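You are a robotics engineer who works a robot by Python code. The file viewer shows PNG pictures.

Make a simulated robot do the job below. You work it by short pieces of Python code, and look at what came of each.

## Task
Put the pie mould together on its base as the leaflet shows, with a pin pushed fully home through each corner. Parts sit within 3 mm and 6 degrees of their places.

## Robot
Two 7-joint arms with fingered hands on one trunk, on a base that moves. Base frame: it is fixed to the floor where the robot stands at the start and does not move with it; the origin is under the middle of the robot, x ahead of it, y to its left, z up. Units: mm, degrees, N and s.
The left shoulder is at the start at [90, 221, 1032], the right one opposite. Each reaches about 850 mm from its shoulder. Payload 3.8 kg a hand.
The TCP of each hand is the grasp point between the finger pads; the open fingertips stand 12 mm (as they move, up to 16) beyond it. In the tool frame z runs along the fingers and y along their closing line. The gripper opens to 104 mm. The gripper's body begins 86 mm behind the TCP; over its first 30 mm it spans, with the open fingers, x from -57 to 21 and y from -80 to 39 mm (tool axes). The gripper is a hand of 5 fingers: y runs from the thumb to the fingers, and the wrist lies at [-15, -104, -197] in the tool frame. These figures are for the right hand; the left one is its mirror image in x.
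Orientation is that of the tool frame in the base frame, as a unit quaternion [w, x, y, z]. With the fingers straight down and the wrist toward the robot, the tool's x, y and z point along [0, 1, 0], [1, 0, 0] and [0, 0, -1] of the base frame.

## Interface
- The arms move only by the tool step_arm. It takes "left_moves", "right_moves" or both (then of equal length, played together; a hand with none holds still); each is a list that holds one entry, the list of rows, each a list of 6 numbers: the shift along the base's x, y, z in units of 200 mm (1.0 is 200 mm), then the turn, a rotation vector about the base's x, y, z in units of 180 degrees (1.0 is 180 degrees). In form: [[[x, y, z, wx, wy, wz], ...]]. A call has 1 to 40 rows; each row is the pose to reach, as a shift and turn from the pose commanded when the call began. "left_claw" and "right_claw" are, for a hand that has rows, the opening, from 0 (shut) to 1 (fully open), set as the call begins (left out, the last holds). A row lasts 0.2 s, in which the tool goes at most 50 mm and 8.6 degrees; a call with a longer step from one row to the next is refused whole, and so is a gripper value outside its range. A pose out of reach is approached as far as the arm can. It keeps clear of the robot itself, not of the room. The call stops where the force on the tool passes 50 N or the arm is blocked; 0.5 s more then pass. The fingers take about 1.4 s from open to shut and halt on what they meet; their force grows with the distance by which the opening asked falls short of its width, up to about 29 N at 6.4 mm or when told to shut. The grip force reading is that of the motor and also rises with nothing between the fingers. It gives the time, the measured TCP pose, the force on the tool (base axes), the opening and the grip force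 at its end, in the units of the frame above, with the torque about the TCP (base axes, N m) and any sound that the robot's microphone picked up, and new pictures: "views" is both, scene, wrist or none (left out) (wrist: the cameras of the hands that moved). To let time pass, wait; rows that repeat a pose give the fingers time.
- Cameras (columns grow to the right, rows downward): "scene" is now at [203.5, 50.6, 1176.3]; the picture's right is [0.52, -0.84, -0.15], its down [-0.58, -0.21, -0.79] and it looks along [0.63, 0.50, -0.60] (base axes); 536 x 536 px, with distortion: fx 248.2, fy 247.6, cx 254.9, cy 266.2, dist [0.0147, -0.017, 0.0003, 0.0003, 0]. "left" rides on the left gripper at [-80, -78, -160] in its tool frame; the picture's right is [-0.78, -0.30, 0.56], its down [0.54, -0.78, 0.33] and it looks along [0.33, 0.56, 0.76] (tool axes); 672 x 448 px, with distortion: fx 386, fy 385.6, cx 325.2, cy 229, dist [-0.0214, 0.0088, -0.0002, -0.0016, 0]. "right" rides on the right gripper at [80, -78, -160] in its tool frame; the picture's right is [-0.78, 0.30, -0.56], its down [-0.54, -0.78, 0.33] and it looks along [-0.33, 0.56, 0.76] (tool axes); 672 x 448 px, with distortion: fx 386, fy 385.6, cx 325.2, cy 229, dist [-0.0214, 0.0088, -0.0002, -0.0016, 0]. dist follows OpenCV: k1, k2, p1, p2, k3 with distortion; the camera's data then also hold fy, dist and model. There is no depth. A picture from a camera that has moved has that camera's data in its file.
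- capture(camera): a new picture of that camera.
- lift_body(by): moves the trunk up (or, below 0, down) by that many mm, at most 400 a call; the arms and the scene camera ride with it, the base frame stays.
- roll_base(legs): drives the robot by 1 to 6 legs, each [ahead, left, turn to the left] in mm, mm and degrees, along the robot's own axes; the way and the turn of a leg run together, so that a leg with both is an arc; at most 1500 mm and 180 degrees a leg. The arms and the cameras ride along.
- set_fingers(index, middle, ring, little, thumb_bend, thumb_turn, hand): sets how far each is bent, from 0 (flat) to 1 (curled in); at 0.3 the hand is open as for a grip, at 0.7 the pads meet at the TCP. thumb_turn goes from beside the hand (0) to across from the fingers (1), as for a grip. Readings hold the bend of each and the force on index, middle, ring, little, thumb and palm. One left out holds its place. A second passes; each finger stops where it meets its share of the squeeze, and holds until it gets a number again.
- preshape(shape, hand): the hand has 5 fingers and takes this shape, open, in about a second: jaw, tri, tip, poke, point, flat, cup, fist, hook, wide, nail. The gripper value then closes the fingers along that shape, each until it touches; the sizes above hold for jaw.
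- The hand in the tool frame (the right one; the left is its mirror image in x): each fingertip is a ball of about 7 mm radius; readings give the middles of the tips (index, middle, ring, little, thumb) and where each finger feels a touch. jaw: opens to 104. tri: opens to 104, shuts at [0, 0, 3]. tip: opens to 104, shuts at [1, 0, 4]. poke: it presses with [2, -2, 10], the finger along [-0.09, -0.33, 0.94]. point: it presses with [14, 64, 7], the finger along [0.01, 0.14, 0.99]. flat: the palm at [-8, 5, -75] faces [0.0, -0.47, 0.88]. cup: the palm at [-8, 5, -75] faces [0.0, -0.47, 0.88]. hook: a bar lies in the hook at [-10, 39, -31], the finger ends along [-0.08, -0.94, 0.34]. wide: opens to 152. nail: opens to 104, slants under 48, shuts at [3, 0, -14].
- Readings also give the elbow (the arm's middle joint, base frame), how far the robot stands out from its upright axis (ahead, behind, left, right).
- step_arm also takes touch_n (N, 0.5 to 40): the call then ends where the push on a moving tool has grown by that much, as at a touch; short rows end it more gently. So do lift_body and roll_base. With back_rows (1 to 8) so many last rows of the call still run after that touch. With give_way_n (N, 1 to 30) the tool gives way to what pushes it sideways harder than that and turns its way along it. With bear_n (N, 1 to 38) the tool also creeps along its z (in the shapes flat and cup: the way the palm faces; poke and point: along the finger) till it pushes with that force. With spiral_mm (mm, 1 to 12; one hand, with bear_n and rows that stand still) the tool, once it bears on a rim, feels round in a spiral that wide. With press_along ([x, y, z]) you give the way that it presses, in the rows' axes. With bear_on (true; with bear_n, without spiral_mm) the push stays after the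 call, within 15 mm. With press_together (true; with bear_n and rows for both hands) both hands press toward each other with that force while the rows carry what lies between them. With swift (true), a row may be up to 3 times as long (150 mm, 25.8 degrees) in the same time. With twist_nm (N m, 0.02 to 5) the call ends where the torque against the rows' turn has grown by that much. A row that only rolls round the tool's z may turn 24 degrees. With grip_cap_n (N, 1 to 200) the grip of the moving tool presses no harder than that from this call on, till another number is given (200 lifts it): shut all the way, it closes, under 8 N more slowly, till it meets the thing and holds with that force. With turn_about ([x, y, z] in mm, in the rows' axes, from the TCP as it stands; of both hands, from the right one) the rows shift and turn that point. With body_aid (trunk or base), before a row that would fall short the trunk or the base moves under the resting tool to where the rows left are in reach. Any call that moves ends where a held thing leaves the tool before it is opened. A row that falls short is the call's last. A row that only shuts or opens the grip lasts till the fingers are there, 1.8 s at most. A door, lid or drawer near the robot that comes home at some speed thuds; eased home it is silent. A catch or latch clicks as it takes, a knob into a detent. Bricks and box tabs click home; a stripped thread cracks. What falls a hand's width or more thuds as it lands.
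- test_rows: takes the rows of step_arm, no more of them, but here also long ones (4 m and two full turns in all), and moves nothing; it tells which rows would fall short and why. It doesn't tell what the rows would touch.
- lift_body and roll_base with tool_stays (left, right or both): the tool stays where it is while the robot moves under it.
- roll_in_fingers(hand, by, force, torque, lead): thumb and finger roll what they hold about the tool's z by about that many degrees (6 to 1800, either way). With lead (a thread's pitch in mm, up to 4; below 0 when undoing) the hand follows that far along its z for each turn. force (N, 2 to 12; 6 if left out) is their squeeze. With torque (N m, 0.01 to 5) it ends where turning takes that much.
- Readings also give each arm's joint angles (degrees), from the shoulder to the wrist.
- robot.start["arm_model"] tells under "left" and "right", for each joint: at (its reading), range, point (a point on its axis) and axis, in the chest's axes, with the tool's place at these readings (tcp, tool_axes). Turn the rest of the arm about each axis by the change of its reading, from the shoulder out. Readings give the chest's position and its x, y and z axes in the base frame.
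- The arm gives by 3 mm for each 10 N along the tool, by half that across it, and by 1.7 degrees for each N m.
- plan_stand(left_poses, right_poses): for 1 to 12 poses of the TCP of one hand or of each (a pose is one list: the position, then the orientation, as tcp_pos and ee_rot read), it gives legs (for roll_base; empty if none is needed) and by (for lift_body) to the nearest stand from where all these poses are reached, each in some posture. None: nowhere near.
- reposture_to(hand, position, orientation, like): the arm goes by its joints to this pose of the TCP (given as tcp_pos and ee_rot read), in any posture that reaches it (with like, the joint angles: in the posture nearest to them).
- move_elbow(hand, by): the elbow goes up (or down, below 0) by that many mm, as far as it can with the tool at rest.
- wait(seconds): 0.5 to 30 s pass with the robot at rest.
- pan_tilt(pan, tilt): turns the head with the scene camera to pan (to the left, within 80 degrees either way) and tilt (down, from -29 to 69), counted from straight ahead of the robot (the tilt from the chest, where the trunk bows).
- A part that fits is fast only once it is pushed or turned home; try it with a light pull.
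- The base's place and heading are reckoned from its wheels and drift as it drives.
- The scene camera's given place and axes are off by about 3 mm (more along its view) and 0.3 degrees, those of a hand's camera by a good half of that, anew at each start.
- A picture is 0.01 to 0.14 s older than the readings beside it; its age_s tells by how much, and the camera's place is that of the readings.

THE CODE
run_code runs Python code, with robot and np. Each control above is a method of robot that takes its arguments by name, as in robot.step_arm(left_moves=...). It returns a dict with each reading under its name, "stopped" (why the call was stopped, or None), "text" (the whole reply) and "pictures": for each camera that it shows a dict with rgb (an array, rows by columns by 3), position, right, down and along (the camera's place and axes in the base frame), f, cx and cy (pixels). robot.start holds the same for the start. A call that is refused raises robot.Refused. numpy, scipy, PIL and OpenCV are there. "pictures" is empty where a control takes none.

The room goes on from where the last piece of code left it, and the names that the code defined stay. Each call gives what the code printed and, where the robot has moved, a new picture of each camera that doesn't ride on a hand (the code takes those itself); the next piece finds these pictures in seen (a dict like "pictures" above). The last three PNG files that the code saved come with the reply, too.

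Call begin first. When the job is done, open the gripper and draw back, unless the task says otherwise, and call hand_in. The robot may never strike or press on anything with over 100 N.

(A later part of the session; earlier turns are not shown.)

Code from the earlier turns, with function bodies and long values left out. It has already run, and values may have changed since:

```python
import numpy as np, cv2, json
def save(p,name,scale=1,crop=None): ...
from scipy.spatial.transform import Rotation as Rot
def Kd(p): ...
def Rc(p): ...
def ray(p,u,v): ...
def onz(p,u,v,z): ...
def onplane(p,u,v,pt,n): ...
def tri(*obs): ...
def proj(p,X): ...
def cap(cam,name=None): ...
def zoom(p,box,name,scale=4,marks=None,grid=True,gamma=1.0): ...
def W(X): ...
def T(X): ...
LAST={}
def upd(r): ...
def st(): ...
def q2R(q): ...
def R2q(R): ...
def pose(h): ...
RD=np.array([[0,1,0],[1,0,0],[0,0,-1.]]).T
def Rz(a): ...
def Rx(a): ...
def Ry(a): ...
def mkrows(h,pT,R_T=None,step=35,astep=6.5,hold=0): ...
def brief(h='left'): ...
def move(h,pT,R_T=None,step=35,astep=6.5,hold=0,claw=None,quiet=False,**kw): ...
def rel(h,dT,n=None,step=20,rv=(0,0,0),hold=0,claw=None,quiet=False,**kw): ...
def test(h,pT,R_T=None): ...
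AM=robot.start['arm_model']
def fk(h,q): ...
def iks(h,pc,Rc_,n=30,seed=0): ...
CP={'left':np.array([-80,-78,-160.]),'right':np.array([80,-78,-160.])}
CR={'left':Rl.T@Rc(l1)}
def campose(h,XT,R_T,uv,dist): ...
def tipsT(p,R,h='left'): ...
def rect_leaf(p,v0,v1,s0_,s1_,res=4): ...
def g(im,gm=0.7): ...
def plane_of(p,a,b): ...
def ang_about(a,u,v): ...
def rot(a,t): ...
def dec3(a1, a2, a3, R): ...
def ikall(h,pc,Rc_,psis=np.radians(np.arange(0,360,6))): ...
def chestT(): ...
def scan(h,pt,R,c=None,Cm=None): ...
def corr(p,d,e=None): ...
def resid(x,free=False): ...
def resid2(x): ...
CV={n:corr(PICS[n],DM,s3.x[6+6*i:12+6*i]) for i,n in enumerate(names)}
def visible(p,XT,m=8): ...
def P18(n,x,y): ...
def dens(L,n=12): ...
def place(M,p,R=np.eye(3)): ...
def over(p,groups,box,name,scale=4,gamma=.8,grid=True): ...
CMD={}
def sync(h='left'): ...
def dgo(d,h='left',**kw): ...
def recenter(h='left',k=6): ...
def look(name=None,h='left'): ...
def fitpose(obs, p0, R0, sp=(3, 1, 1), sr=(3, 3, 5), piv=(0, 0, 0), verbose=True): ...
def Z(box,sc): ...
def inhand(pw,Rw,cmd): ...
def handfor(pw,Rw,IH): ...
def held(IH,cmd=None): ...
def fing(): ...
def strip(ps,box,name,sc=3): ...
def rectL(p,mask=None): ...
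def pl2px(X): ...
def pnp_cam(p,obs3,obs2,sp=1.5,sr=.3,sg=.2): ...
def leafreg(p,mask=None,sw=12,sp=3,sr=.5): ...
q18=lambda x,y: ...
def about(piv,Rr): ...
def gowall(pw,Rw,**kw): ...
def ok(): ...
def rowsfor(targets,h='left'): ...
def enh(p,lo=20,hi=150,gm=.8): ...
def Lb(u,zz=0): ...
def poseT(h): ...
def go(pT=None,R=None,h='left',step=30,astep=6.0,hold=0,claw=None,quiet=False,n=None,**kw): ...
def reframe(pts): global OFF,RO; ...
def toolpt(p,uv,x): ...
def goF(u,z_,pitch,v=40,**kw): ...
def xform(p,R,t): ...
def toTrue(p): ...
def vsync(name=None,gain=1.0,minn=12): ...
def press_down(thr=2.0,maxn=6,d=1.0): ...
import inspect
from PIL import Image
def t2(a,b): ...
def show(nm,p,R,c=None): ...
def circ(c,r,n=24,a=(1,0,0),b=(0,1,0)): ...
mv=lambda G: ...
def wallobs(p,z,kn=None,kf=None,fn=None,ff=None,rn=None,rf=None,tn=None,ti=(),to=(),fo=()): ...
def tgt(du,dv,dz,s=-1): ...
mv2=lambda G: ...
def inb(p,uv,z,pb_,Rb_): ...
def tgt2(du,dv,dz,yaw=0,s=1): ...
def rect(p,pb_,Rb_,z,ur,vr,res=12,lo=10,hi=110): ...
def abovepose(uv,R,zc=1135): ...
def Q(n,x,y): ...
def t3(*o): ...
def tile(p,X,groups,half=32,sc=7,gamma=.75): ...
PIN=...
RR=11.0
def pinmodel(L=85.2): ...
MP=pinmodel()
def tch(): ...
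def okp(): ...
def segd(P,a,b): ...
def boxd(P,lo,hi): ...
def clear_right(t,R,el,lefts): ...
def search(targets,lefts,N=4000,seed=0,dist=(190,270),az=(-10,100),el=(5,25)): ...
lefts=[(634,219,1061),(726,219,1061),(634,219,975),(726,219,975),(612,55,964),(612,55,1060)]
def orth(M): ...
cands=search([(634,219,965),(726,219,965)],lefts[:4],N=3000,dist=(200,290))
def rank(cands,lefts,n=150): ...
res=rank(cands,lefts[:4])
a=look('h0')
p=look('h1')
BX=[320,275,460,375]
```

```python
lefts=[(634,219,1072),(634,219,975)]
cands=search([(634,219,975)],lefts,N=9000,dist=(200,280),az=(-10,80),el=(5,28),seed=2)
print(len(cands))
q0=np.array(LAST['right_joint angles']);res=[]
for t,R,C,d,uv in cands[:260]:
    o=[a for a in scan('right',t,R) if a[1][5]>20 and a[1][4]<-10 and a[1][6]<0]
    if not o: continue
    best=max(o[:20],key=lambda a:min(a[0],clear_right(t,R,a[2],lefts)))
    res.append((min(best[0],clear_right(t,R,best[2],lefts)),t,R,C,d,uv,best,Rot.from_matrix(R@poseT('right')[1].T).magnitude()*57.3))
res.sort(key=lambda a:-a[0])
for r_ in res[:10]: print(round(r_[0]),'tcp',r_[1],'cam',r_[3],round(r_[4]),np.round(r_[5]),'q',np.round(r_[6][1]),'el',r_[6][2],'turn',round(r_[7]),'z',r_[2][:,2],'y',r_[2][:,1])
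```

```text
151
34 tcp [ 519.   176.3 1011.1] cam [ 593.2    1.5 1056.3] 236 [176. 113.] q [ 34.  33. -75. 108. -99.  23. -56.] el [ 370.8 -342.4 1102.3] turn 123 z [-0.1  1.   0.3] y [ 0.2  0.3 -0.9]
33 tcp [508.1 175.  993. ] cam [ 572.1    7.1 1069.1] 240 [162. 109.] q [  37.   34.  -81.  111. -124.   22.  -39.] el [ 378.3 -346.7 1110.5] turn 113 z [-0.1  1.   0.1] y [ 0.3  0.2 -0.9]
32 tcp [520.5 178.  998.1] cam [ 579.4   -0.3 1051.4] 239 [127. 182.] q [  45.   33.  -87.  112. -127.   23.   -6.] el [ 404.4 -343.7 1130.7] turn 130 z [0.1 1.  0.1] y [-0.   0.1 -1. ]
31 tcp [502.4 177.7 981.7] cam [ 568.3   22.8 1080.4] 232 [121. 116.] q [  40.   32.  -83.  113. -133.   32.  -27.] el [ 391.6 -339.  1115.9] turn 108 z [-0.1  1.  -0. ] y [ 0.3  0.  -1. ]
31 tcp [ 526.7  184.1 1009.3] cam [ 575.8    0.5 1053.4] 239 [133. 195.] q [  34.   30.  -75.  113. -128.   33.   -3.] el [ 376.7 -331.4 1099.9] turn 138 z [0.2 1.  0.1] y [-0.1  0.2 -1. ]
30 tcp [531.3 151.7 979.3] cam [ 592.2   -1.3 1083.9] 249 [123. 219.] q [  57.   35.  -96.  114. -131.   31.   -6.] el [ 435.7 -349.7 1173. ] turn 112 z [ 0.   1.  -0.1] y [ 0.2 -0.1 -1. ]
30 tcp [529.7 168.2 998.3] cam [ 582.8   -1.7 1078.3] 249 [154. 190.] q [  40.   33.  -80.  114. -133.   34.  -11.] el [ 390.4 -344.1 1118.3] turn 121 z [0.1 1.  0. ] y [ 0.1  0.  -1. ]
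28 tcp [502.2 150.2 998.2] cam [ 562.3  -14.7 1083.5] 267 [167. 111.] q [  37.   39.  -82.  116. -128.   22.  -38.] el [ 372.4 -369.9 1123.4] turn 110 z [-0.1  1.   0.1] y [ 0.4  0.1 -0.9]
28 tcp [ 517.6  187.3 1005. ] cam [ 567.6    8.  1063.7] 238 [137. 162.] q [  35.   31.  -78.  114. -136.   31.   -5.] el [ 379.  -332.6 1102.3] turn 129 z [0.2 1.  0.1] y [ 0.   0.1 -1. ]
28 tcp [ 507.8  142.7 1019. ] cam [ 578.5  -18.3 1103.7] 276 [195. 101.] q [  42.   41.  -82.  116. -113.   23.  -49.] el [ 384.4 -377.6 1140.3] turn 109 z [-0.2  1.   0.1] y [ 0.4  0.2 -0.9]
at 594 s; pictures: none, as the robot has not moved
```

```python
LP=94.2; ZK=937.6
def raytool(p,uv):
    pc,R=p['cmd'];o,w=ray(p,*uv);return R.T@(T(o)-pc),R.T@T(w)
def onsphere(p,uv,c,L):
    o,w=raytool(p,uv);b=w@(o-c);d=b*b-((o-c)@(o-c)-L*L);return o+w*(-b+np.sqrt(d))
def pinch():
    t=LAST['left_touch'];return (np.array(t[0])+np.array(t[4]))/2
def pinpose(p,tipuv,c=None,L=None):
    c=PC if c is None else c; tip=onsphere(p,tipuv,c,L or LP); d=(tip-c)/np.linalg.norm(tip-c); return tip,d
PC=np.array([-1.1,-1.0,2.6])
p=vsync('h2'); zP=Z(BX,10)
tip,d=pinpose(p,zP(912,534)); print('tip',tip,'tilt x,y deg',np.degrees(d[:2]))
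col=onsphere(p,zP(455,367),PC,30.3); print('collar',col,np.degrees((col-PC)[:2]/30.3))
bore=T(onz(p,*zP(1091,586),ZK)); print('bore',bore, CMD['left'][0])
def pindraw(p,tip,d,c=None):
    c=PC if c is None else c; pc,R=p['cmd']; zz=-R@d; y=R[:,0]-zz*(zz@R[:,0]); y/=np.linalg.norm(y); x=np.cross(y,zz); Rp=np.c_[x,y,zz]
    return place(pinmodel(np.linalg.norm(tip-c)-RR),pc+R@(c+d*RR),Rp)
over(p,[pindraw(p,tip,d),[circ(bore,5),circ(bore,3),np.array([bore,bore+[0,0,40]])]],BX,'o.png',scale=10,gamma=.7,grid=False)
```

```text
Traceback (most recent call last):
  File "code146", line 11, in <module>
    p=vsync('h2'); zP=Z(BX,10)
  File "code69", line 13, in vsync
    p=look(name);q,et=leafreg(xform(p,SR,Sp));q=toTrue(q)
                      ~~~~~~~^^^^^^^^^^^^^^^^
  File "code43", line 22, in leafreg
    x,y=pl2px(T(onplane(p,*proj(p,W(X)),W(LP),W(LN))));x,y=int(round(x)),int(round(y))
                                        ~^^^^
  File "code6", line 4, in W
    def W(X): return np.array(X,float)@RT.T
                     ~~~~~~~~~~~~~~~~~^~~~~
ValueError: matmul: Input operand 0 does not have enough dimensions (has 0, gufunc core with signature (n?,k),(k,m?)->(n?,m?) requires 1)
at 594 s; pictures: none, as the robot has not moved
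```

```python
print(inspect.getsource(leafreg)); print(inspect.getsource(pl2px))
import linecache,re
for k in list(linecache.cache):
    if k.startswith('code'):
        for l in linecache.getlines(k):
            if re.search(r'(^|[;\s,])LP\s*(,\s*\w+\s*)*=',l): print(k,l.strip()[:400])
used=set()
for n,f_ in list(globals().items()):
    if inspect.isfunction(f_): used|={(n,x) for x in f_.__code__.co_names if x in ('P','PC','RP','RV','Q','PIN','RR','RW','MP','BX','ZK','CORN','f','e','c','d','z','t','a','b','q')}
print(sorted(used))
```

```text
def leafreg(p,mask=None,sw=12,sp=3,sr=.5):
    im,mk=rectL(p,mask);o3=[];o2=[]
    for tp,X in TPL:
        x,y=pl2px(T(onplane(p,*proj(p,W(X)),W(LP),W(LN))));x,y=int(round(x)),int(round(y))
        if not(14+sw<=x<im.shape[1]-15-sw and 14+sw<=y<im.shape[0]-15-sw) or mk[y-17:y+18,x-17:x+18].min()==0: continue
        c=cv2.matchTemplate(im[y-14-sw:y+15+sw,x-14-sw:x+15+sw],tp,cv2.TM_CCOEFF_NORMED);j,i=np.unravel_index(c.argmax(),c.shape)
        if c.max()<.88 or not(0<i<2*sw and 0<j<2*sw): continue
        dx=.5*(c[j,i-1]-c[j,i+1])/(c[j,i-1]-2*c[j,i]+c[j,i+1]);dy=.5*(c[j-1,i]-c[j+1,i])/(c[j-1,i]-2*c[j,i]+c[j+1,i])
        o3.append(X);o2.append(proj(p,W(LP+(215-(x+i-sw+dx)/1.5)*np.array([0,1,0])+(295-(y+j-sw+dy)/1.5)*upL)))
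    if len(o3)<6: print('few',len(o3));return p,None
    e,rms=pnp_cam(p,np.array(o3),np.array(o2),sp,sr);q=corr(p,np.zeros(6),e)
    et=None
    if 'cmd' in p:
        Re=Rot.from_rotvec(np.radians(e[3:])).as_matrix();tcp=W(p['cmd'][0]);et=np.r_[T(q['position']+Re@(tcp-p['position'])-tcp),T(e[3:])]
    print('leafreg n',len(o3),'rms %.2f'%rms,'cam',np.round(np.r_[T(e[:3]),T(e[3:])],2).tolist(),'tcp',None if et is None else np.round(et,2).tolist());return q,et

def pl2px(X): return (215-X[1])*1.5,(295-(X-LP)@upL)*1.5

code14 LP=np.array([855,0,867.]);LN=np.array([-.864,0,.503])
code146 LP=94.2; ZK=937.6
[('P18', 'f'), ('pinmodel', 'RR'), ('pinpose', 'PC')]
at 594 s; pictures: none, as the robot has not moved
```

```python
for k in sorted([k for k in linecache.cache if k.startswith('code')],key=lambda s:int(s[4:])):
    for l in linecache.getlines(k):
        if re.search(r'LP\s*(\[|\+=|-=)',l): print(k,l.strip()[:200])
LP=np.array([855,0,867.]); LPIN=94.2
def pinpose(p,tipuv,c=None,L=None):
    c=PC if c is None else c; tip=onsphere(p,tipuv,c,L or LPIN); d=(tip-c)/np.linalg.norm(tip-c); return tip,d
p=vsync('h2'); zP=Z(BX,10)
tip,d=pinpose(p,zP(912,534)); print('tip',tip,'tilt x,y deg',np.degrees(d[:2]))
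col=onsphere(p,zP(455,367),PC,30.3); print('collar',col,np.degrees((col-PC)[:2]/30.3))
bore=T(onz(p,*zP(1091,586),ZK)); print('bore',bore, CMD['left'][0])
def pindraw(p,tip,d,c=None):
    c=PC if c is None else c; pc,R=p['cmd']; zz=-R@d; y=R[:,0]-zz*(zz@R[:,0]); y/=np.linalg.norm(y); x=np.cross(y,zz); Rp=np.c_[x,y,zz]
    return place(pinmodel(np.linalg.norm(tip-c)-RR),pc+R@(c+d*RR),Rp)
over(p,[pindraw(p,tip,d),[circ(bore,5),circ(bore,3),np.array([bore,bore+[0,0,40]])]],BX,'o.png',scale=10,gamma=.7,grid=False)
```

```text
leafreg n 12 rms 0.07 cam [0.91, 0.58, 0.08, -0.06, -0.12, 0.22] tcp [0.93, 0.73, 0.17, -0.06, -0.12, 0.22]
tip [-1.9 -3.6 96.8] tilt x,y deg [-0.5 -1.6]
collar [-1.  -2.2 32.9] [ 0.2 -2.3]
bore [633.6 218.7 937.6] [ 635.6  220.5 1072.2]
at 594 s; pictures: o.png
```

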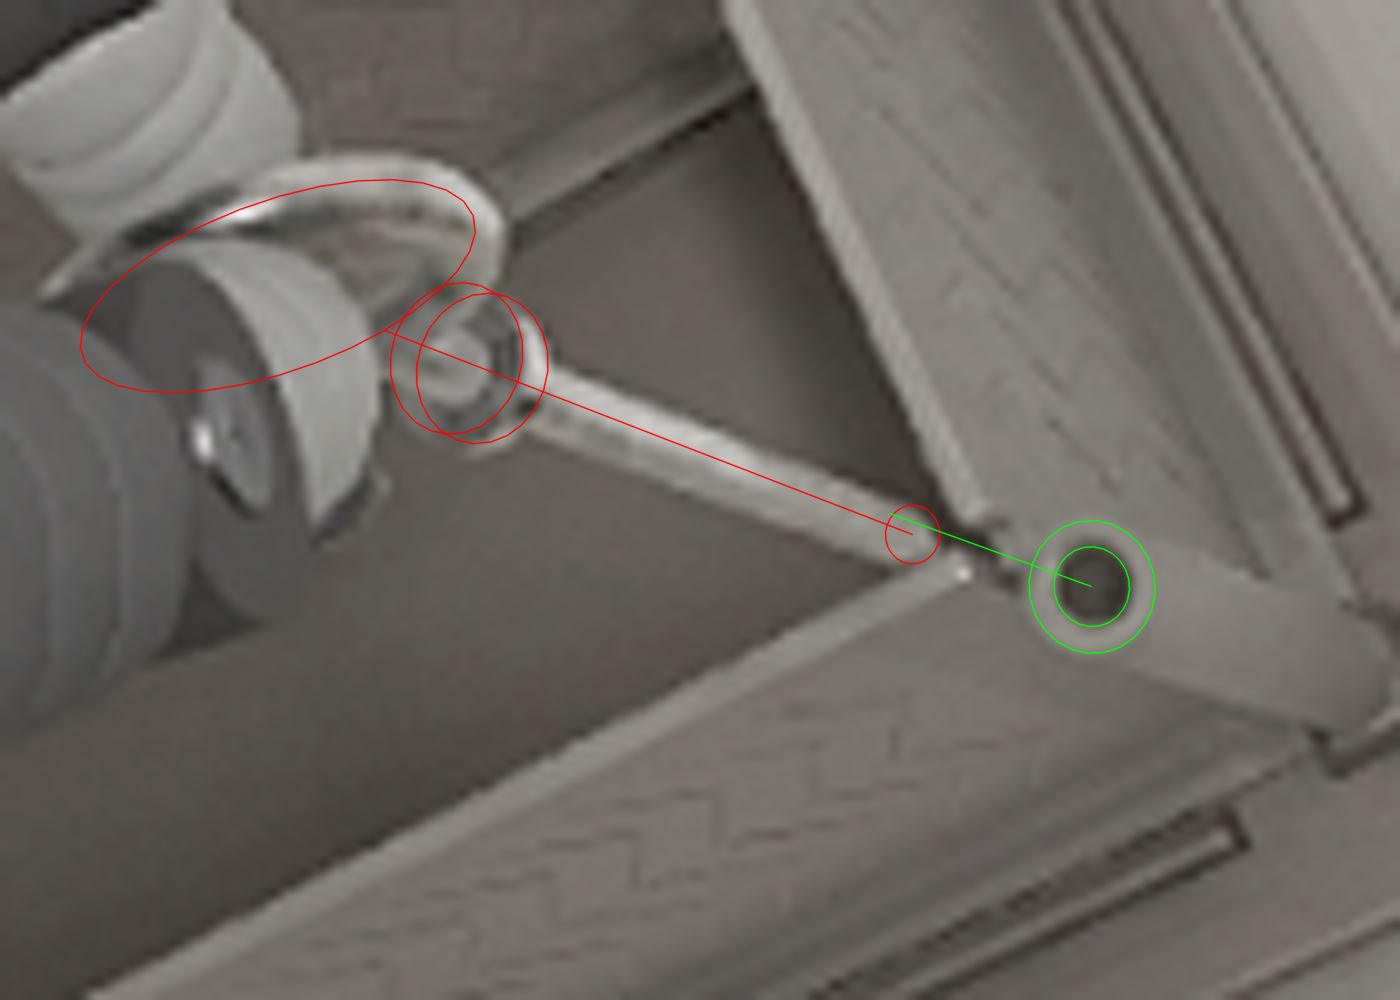

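```python
PC=np.array([-1.0,-1.5,2.6]); tip,d=pinpose(p,zP(912,534)); print(tip,np.degrees(d[:2]))
def upright(d,R0=RD):
    w=R0@d; return Rot.align_vectors([[0,0,-1]],[w])[0].as_matrix()@R0
def gotip(X,R,tip,**kw): return go(np.array(X,float)-R@tip,R,**kw)
RU=upright(d)
gotip(bore+[0,0,8],RU,tip,step=6,hold=3,touch_n=1.5); tch()
p=look('h3')
BX=[340,290,450,360]
zoom(p,BX,'z.png',scale=13,grid=False,gamma=.7)
over(p,[pindraw(p,tip,d),[circ(bore,5),circ(bore,3),np.array([bore,bore+[0,0,8]])]],BX,'o.png',scale=13,gamma=.7,grid=False)
```

```text
[-1.9 -3.6 96.8] [-0.6 -1.3]
left pT [ 634.4  219.5 1043.1] ypr [-0.2 -1.4  0.6] F [ 0.1 -1.2 -0.1] M [ 0.  0. 30.] w 0.3 gf 4.1 elbowT [ 340.3  500.4 1274. ] q [68.7, 70.8, -82.1, 130.8, 40.4, -67.9, 68.2] stopped: None
    err [-0.6, -0.14, 0.64, 0.04, -0.07, -0.21] meanF [ 0.3 -0.1  0.1]
   touch [[-1.5, 1.3, 2.6], None, None, None, [-0.9, -2.9, 2.1]] F 4.0 3.8 tips [-2.4, 6.5, 4.4] [0.9, -8.7, 3.0]
at 596 s; pictures: scene, z.png, o.png
```

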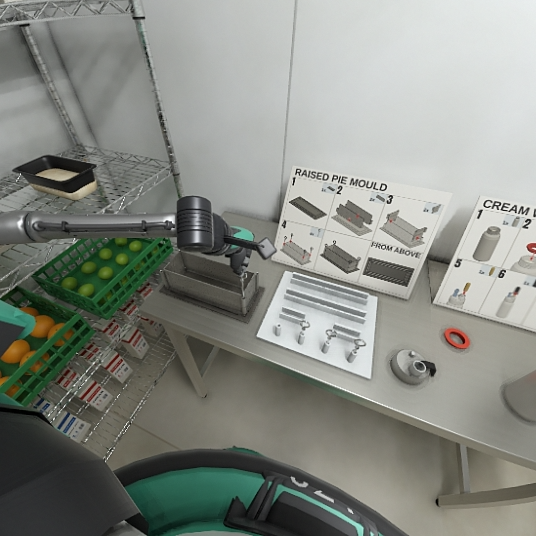

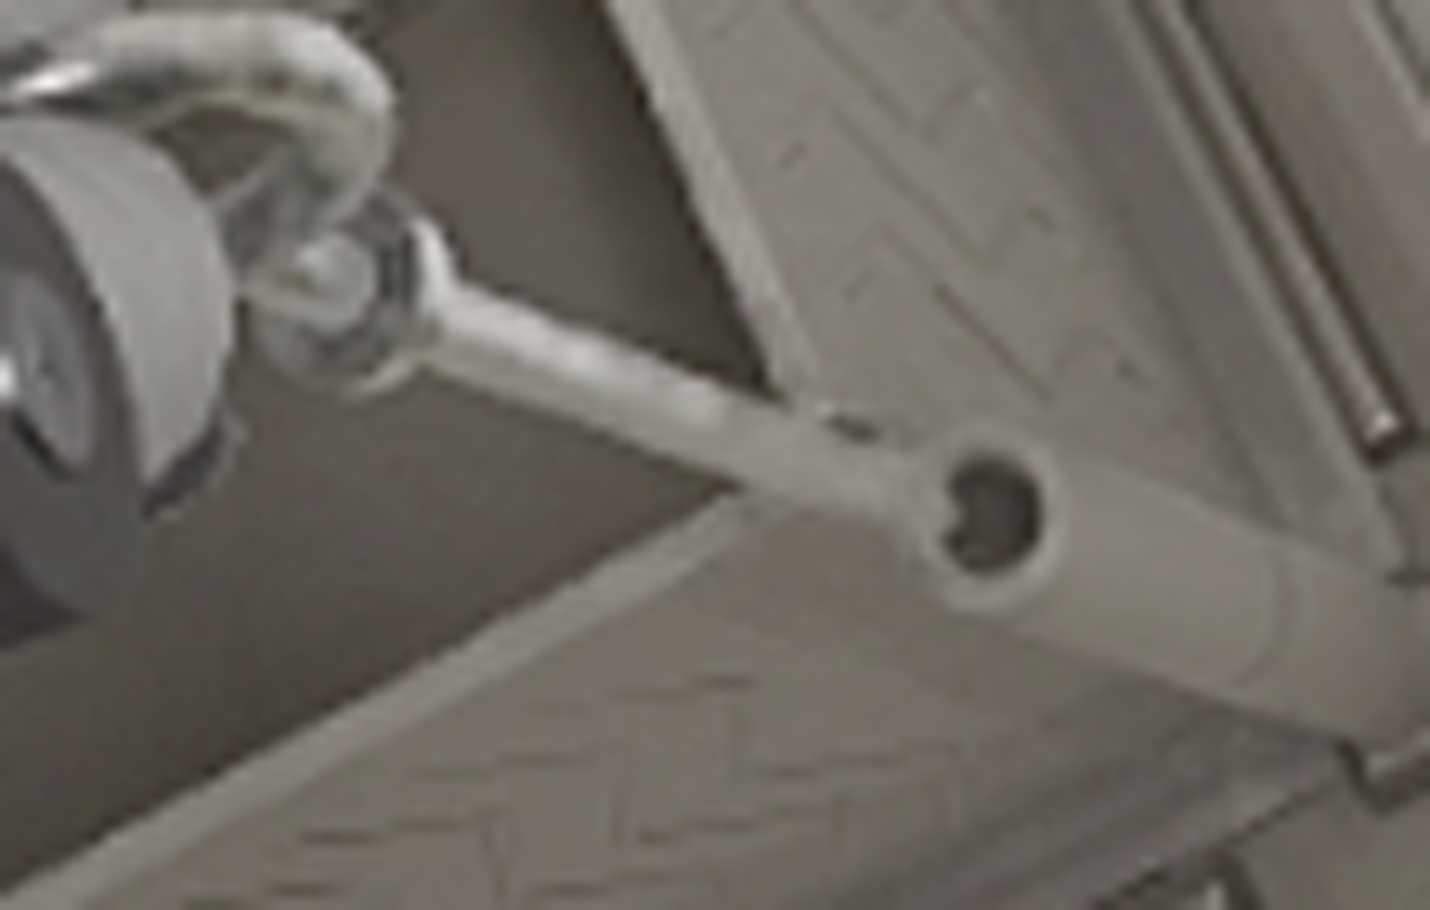

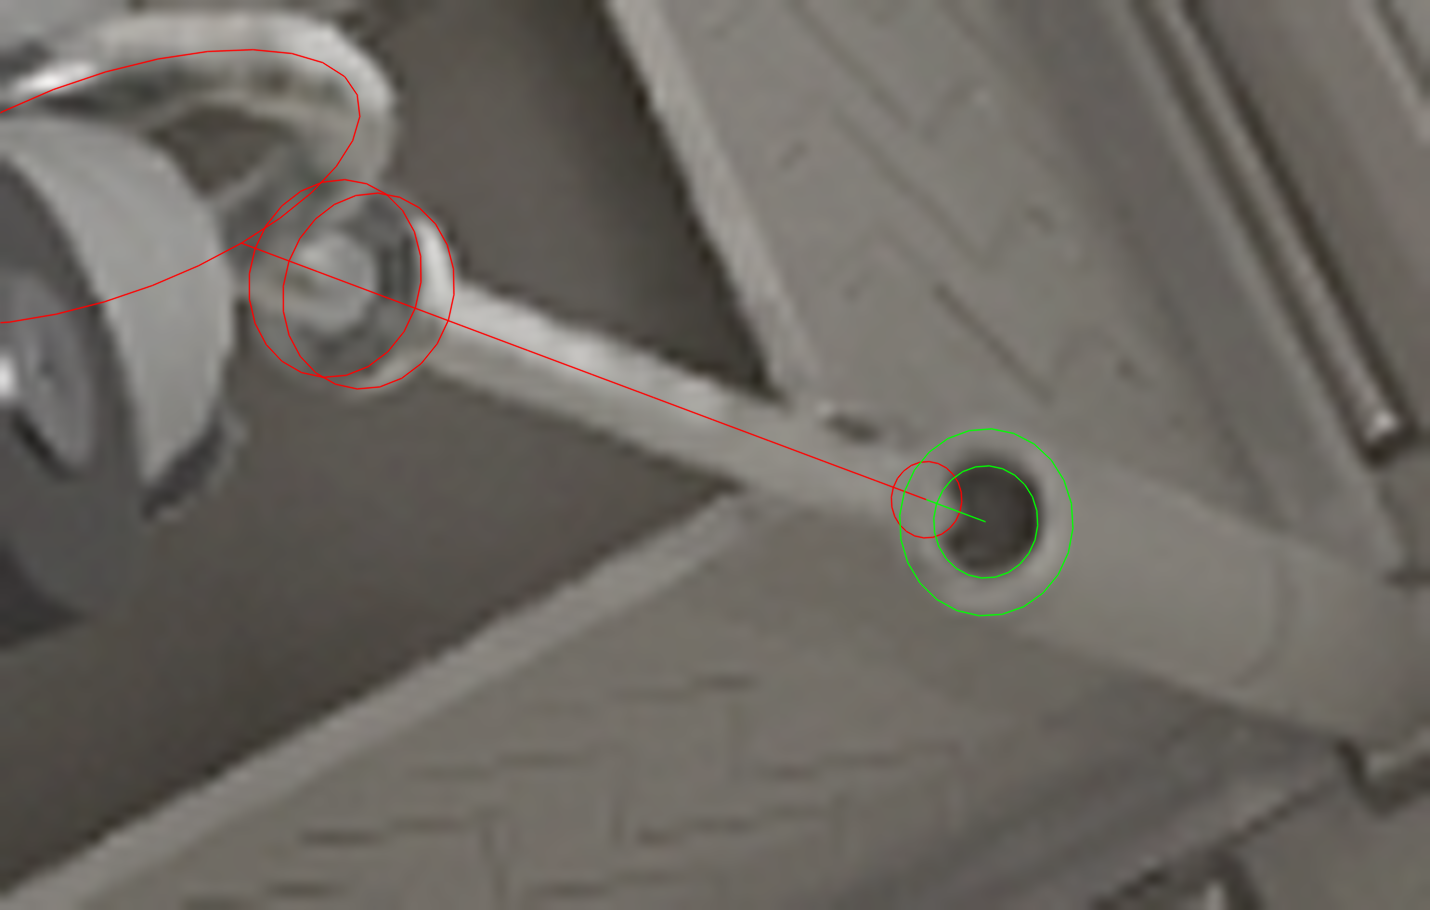

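```python
def mF(r): return T(r['left_mean force']) if 'left_mean force' in r else T(r['left_force'])
def descend(bore,R,tip,zs,thr=1.0,hold=2):
    for z in zs:
        r=gotip(bore+[0,0,z],R,tip,step=4,hold=hold,touch_n=2,quiet=True);F=mF(r)
        print('  z',z,'F',F,'touch',LAST['left_touch'][0],LAST['left_touch'][4])
        if r['stopped'] or F[2]>thr: return False
    return True
bore=T(onz(p,*Z(BX,13)(987,517),ZK)); print(bore)
okk=descend(bore,RU,tip,[4,1,-2,-6,-10])
p=look('h4')
over(p,[pindraw(p,tip,d),[circ(bore,5)]],BX,'o.png',scale=13,gamma=.7,grid=False)
```

```text
[633.7 218.5 937.6]
  z 4 F [-0.2 -0.3  0.3] touch [-1.4, 1.1, 2.8] [-0.8, -2.2, 1.8]
  z 1 F [ 0.2  0.2 -0.1] touch [-0.9, 0.9, 3.0] [-1.0, -2.3, 1.9]
  z -2 F [ 0.1 -0.1  0.2] touch [-0.9, 1.8, 3.4] [-0.3, -2.8, 1.7]
  z -6 F [-0.  -0.  -0.3] touch [-1.2, 1.0, 2.8] [-0.5, -3.1, 2.3]
  z -10 F [-0.1  0.3 -0.4] touch [-1.4, 1.2, 3.0] [-1.3, -2.8, 1.6]
at 600 s; pictures: scene, o.png
```

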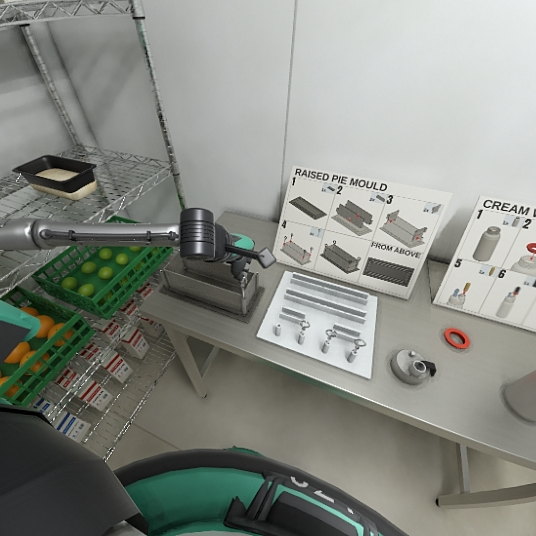

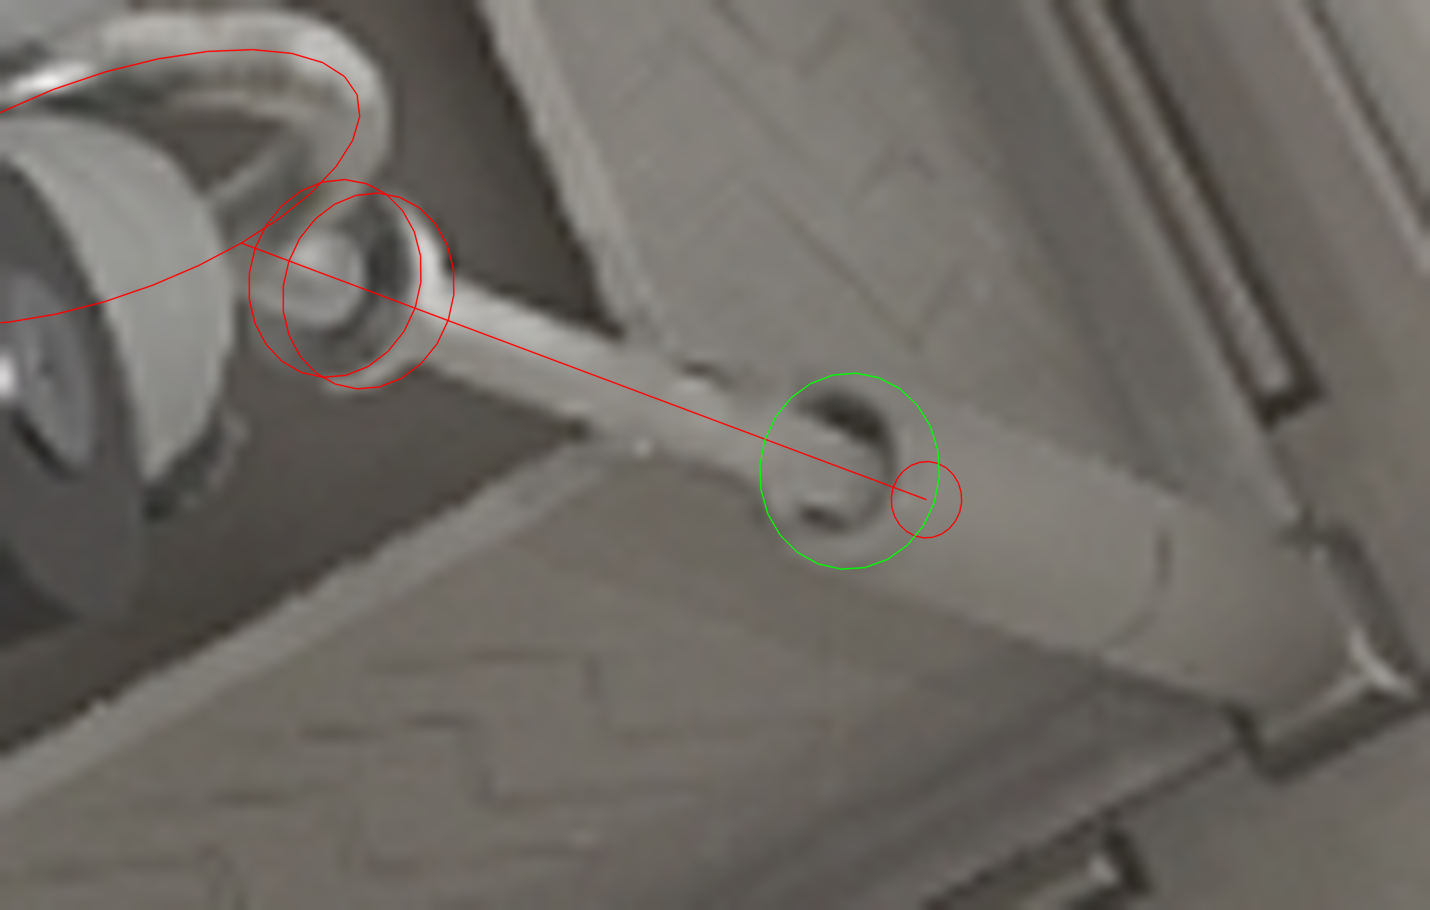

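```python
okk=descend(bore,RU,tip,[-18,-26,-30,-34,-38,-46,-54,-57],thr=1.2)
p=look('h5')
BX2=[320,275,430,345]
over(p,[pindraw(p,tip,d),[circ(bore,5)]],BX2,'o.png',scale=13,gamma=.7,grid=False)
```

```text
z -18 F [ 0.2 -0.1  0.1] touch [-0.5, 1.4, 3.8] [-1.6, -2.9, 2.4]
  z -26 F [-0.1 -0.3 -0.2] touch [-1.4, 1.2, 3.8] [-1.2, -3.0, 2.1]
  z -30 F [ 0.6 -0.3 -0.6] touch [-1.3, 0.2, 2.4] [-0.4, -3.3, 2.0]
  z -34 F [ 0.4  0.3 -0.2] touch [-1.0, 0.9, 2.5] [-1.3, -3.0, 1.9]
  z -38 F [-0.4 -0.2  0.2] touch [-1.2, 1.2, 3.0] [-1.1, -3.2, 1.5]
  z -46 F [ 0.3 -0.  -0.9] touch [-0.6, 0.7, 2.8] [-0.9, -3.2, 1.3]
  z -54 F [-0.6  0.2  0.1] touch [-1.1, 1.5, 3.5] [-1.2, -2.7, 2.0]
  z -57 F [-0.   0.2 -0.1] touch [-0.7, 0.8, 2.8] [-0.6, -3.1, 2.2]
at 608 s; pictures: scene, o.png
```

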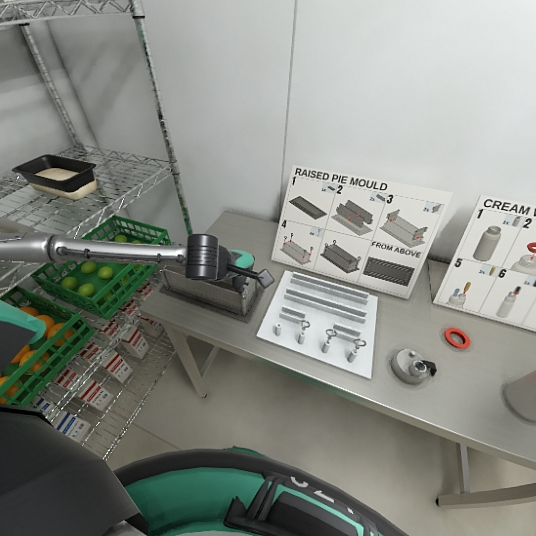

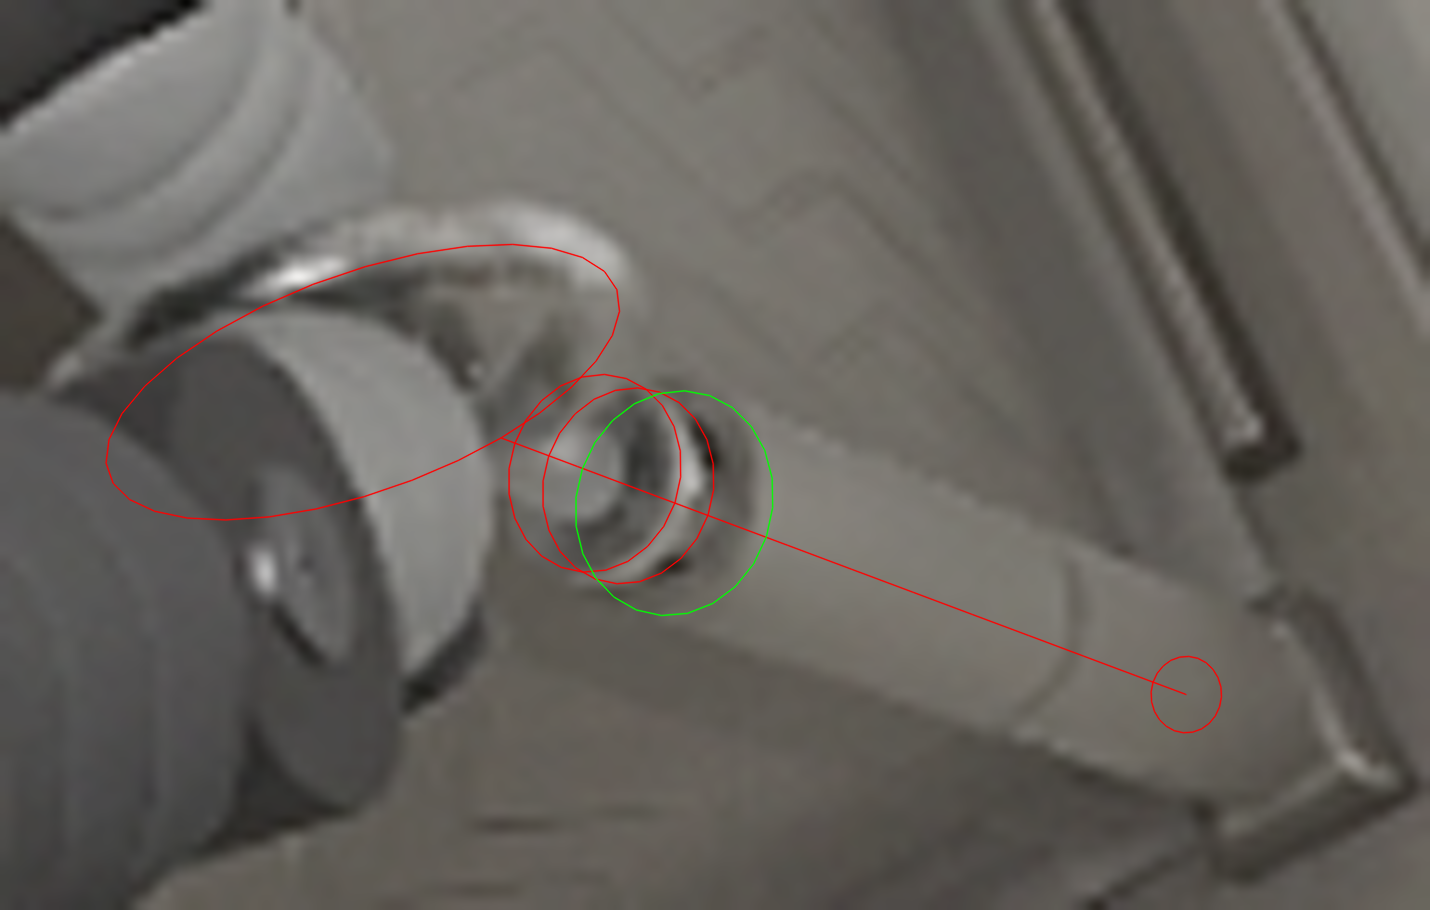

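```python
def pushhome(bore,R,tip,z0=-58.5,zmin=-66,thr=2.5):
    z=z0
    while z>=zmin:
        r=gotip(bore+[0,0,z],R,tip,n=1,hold=3,quiet=True);F=mF(r)
        print('  z',z,'F',F,'touch',LAST['left_touch'][0],LAST['left_touch'][4],'fF',LAST['left_finger forces'][0],LAST['left_finger forces'][4])
        if r['stopped'] or F[2]>thr: break
        z-=1
    return z
zend=pushhome(bore,RU,tip)
p=look('h6')
over(p,[[circ(bore,5)]],BX2,'o.png',scale=13,gamma=.7,grid=False)
```

```text
z -58.5 F [ 0.1 -0.2 -0.6] touch [-0.6, 1.3, 3.3] [-1.0, -3.1, 1.9] fF 3.8 3.8
  z -59.5 F [0.1 0.  0.3] touch [-0.3, 1.4, 3.3] [-1.1, -2.7, 2.4] fF 3.8 3.7
  z -60.5 F [-0.2 -0.1  0.2] touch [-0.7, 0.9, 2.4] [-1.0, -2.4, 2.2] fF 3.7 3.7
  z -61.5 F [ 0.1  0.2 -0.3] touch [-1.2, 1.2, 2.5] [-0.6, -3.4, 2.5] fF 3.7 3.6
  z -62.5 F [0.3 0.1 0.3] touch [-0.8, 2.0, 1.6] [-0.9, -3.1, 0.9] fF 3.7 3.7
  z -63.5 F [ 0.1  0.1 -0.1] touch [-0.8, 2.0, 1.6] [-0.9, -3.1, 0.9] fF 0.0 0.0
  z -64.5 F [-0.2 -0.2 -0.3] touch [-0.8, 2.0, 1.6] [-0.9, -3.1, 0.9] fF 0.0 0.0
  z -65.5 F [ 0.1 -0.  -0.3] touch [-0.8, 2.0, 1.6] [-0.9, -3.1, 0.9] fF 0.1 0.0
at 616 s; pictures: scene, o.png
```

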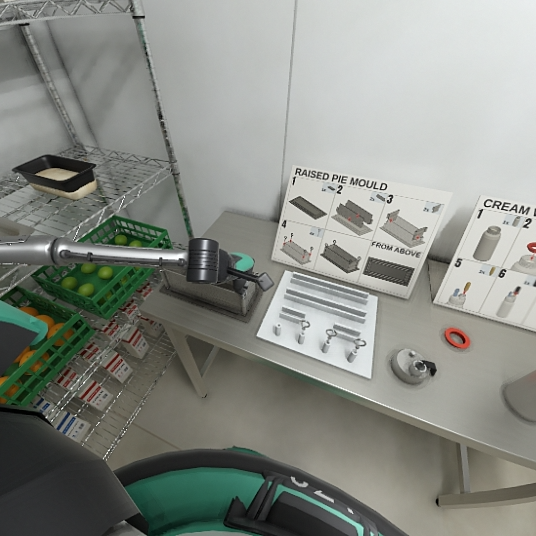

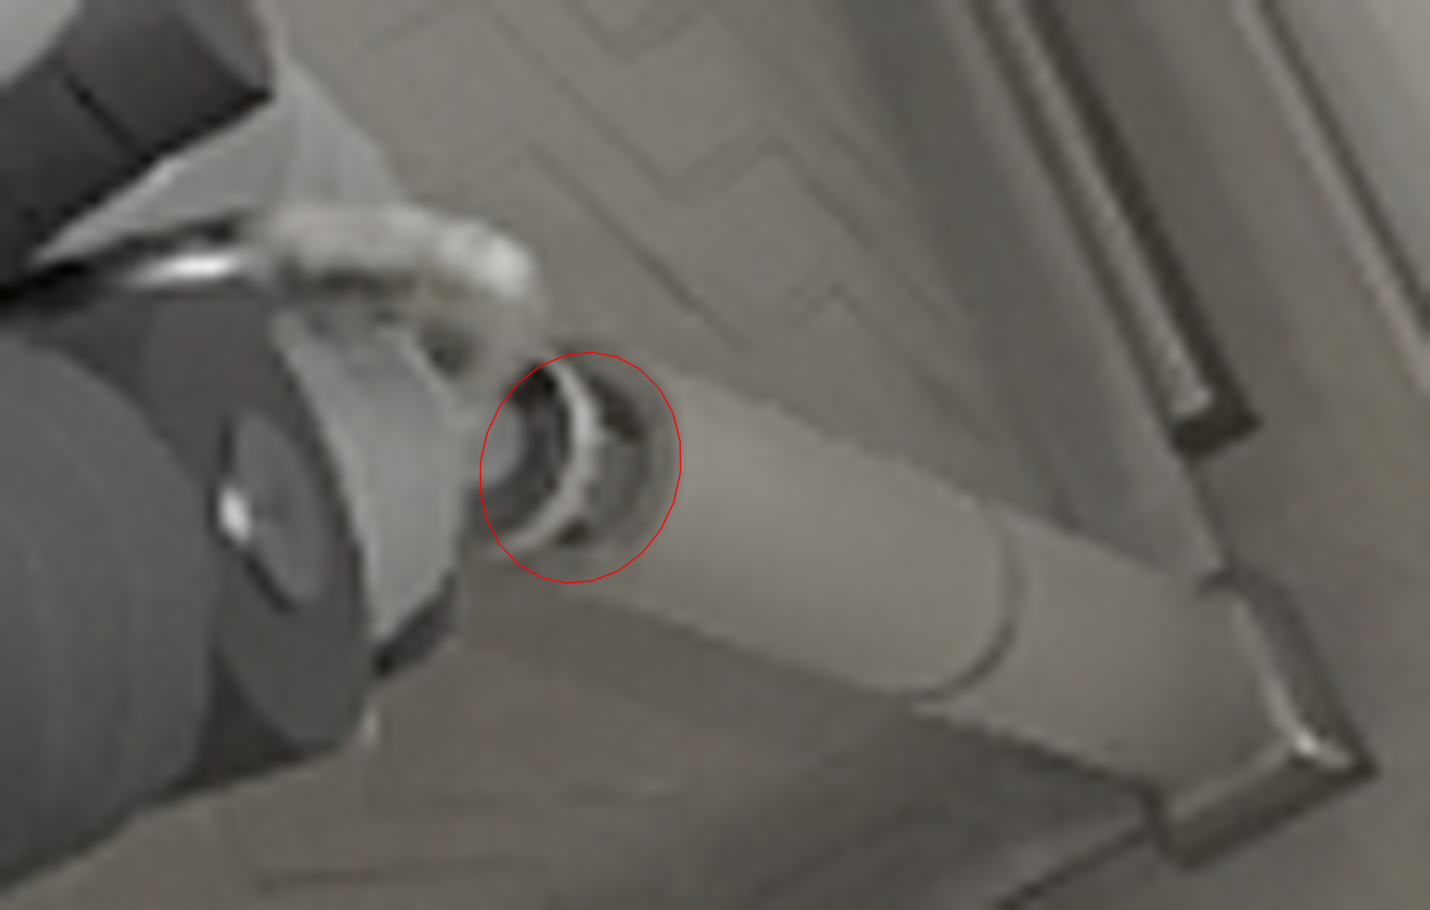

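```python
fing()
r=go(hold=5,claw=0.2); fing()
p=look('h7')
BX2=[310,265,430,350]
over(p,[[circ(bore,5)]],BX2,'o.png',scale=12,gamma=.7,grid=False)
```

```text
tips [[-2.7, 1.8, 4.0], [9.3, -4.2, -55.4], [25.2, -4.5, -62.9], [36.4, -7.1, -67.6], [0.1, -7.0, 3.4]] F [0.1, 0.0, 0.0, 0.1, 0.0, 0.1] w 0.3 bend [0.7, 0.98, 1.0, 1.0, 0.7, 1.0]
left pT [633.9 218.8 969.7] ypr [-0.2 -1.4  0.6] F [ 0.6 -0.4  0. ] M [-25. -13.   0.] w 18.2 gf 0.1 elbowT [ 345.1  493.8 1252.9] q [63.1, 67.7, -88.8, 125.2, 28.8, -61.3, 73.9] stopped: None
    err [-1.22, -0.64, 0.74, 0.04, -0.07, -0.21] meanF [ 0.2  0.2 -0. ]
   tips [[0.7, 18.0, 3.6], [8.7, -4.3, -47.0], [25.2, -7.0, -55.3], [36.0, -9.4, -61.5], [0.2, -18.2, 3.1]] F [0.0, 0.0, 0.1, 0.0, 0.0, 0.1] w 18.2 bend [0.61, 0.93, 0.95, 0.97, 0.63, 1.0]
at 618 s; pictures: scene, o.png
```

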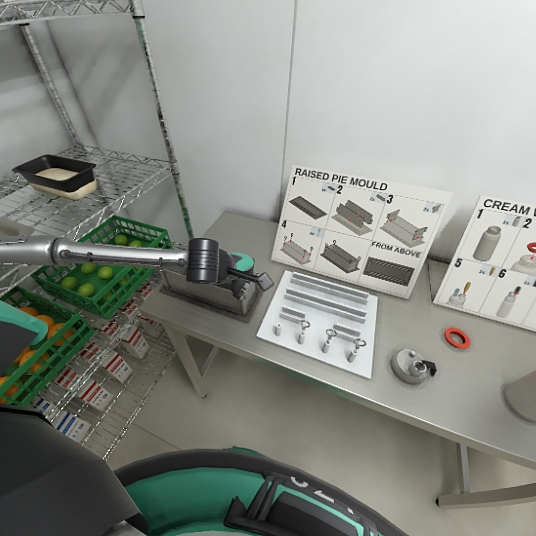

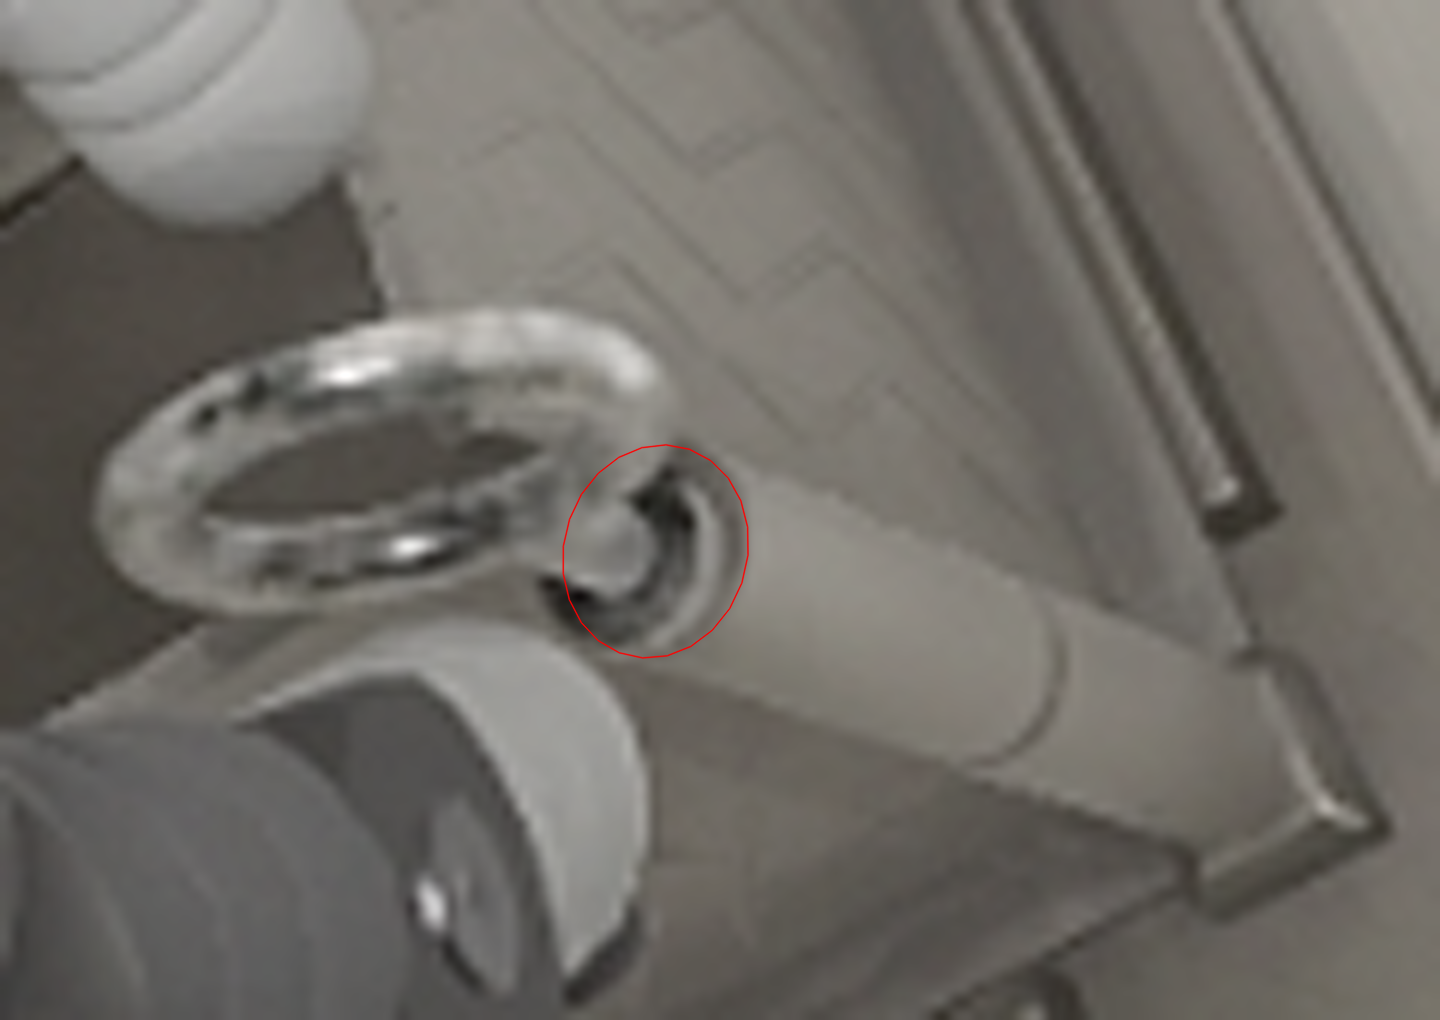

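```python
dgo((0,0,35),step=10,touch_n=3,quiet=True)
p=look('h8')
def approach(k):
    X=PIN[k]
    go((X[0]+1,X[1]+.4,1010),RD,step=25,hold=2,claw=0.18,quiet=True); p1=vsync('a%d'%k)
    go((X[0]+1,X[1]+.4,978),RD,step=15,hold=2,touch_n=3,quiet=True); vsync()
    r=go((X[0]+1,X[1]+.4,964.0),RD,step=8,hold=3,touch_n=2); p2=vsync('b%d'%k)
    Image.fromarray(np.hstack([tile(q,X-[0,0,8],[place(MP[:4],X)],half=38,sc=9)[0] for q in (p1,p2)])).save('o.png')
    return p2
go(CMD['left'][0]+[0,-30,20],RD,quiet=True)
PIN[2]=np.array([612.3,56.2,950.8])
p=approach(2)
t_,b_=tile(CV['h8'],bore+[0,0,15],[place(MP[:4],bore+[0,0,22]),[circ(bore,5)]],half=38,sc=9); Image.fromarray(t_).save('z.png')
```

```text
leafreg n 24 rms 0.07 cam [-0.27, -0.83, 1.24, 0.12, 0.03, -0.12] tcp [-0.19, -0.65, 1.37, 0.12, 0.03, -0.12]
leafreg n 21 rms 0.06 cam [-0.46, 0.13, -0.74, 0.12, 0.01, -0.09] tcp [-0.36, 0.34, -0.59, 0.12, 0.01, -0.09]
left pT [614.3  56.2 962.3] ypr [ 0.5 -0.1  0.2] F [0.6 0.6 0.4] M [-13.  -7. -40.] w 16.8 gf 0.1 elbowT [ 442.4  391.2 1202. ] q [63.4, 37.8, -91.2, 119.5, 25.0, -82.2, 87.4] stopped: None
    err [0.99, -0.38, -1.72, 0.23, -0.08, 0.52] meanF [ 0.1  0.2 -0.4]
leafreg n 16 rms 0.06 cam [0.68, 0.26, -0.25, 0.03, -0.02, 0.14] tcp [0.54, 0.54, -0.17, 0.03, -0.02, 0.14]
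at 626 s; pictures: scene, o.png, t.png, z.png
```

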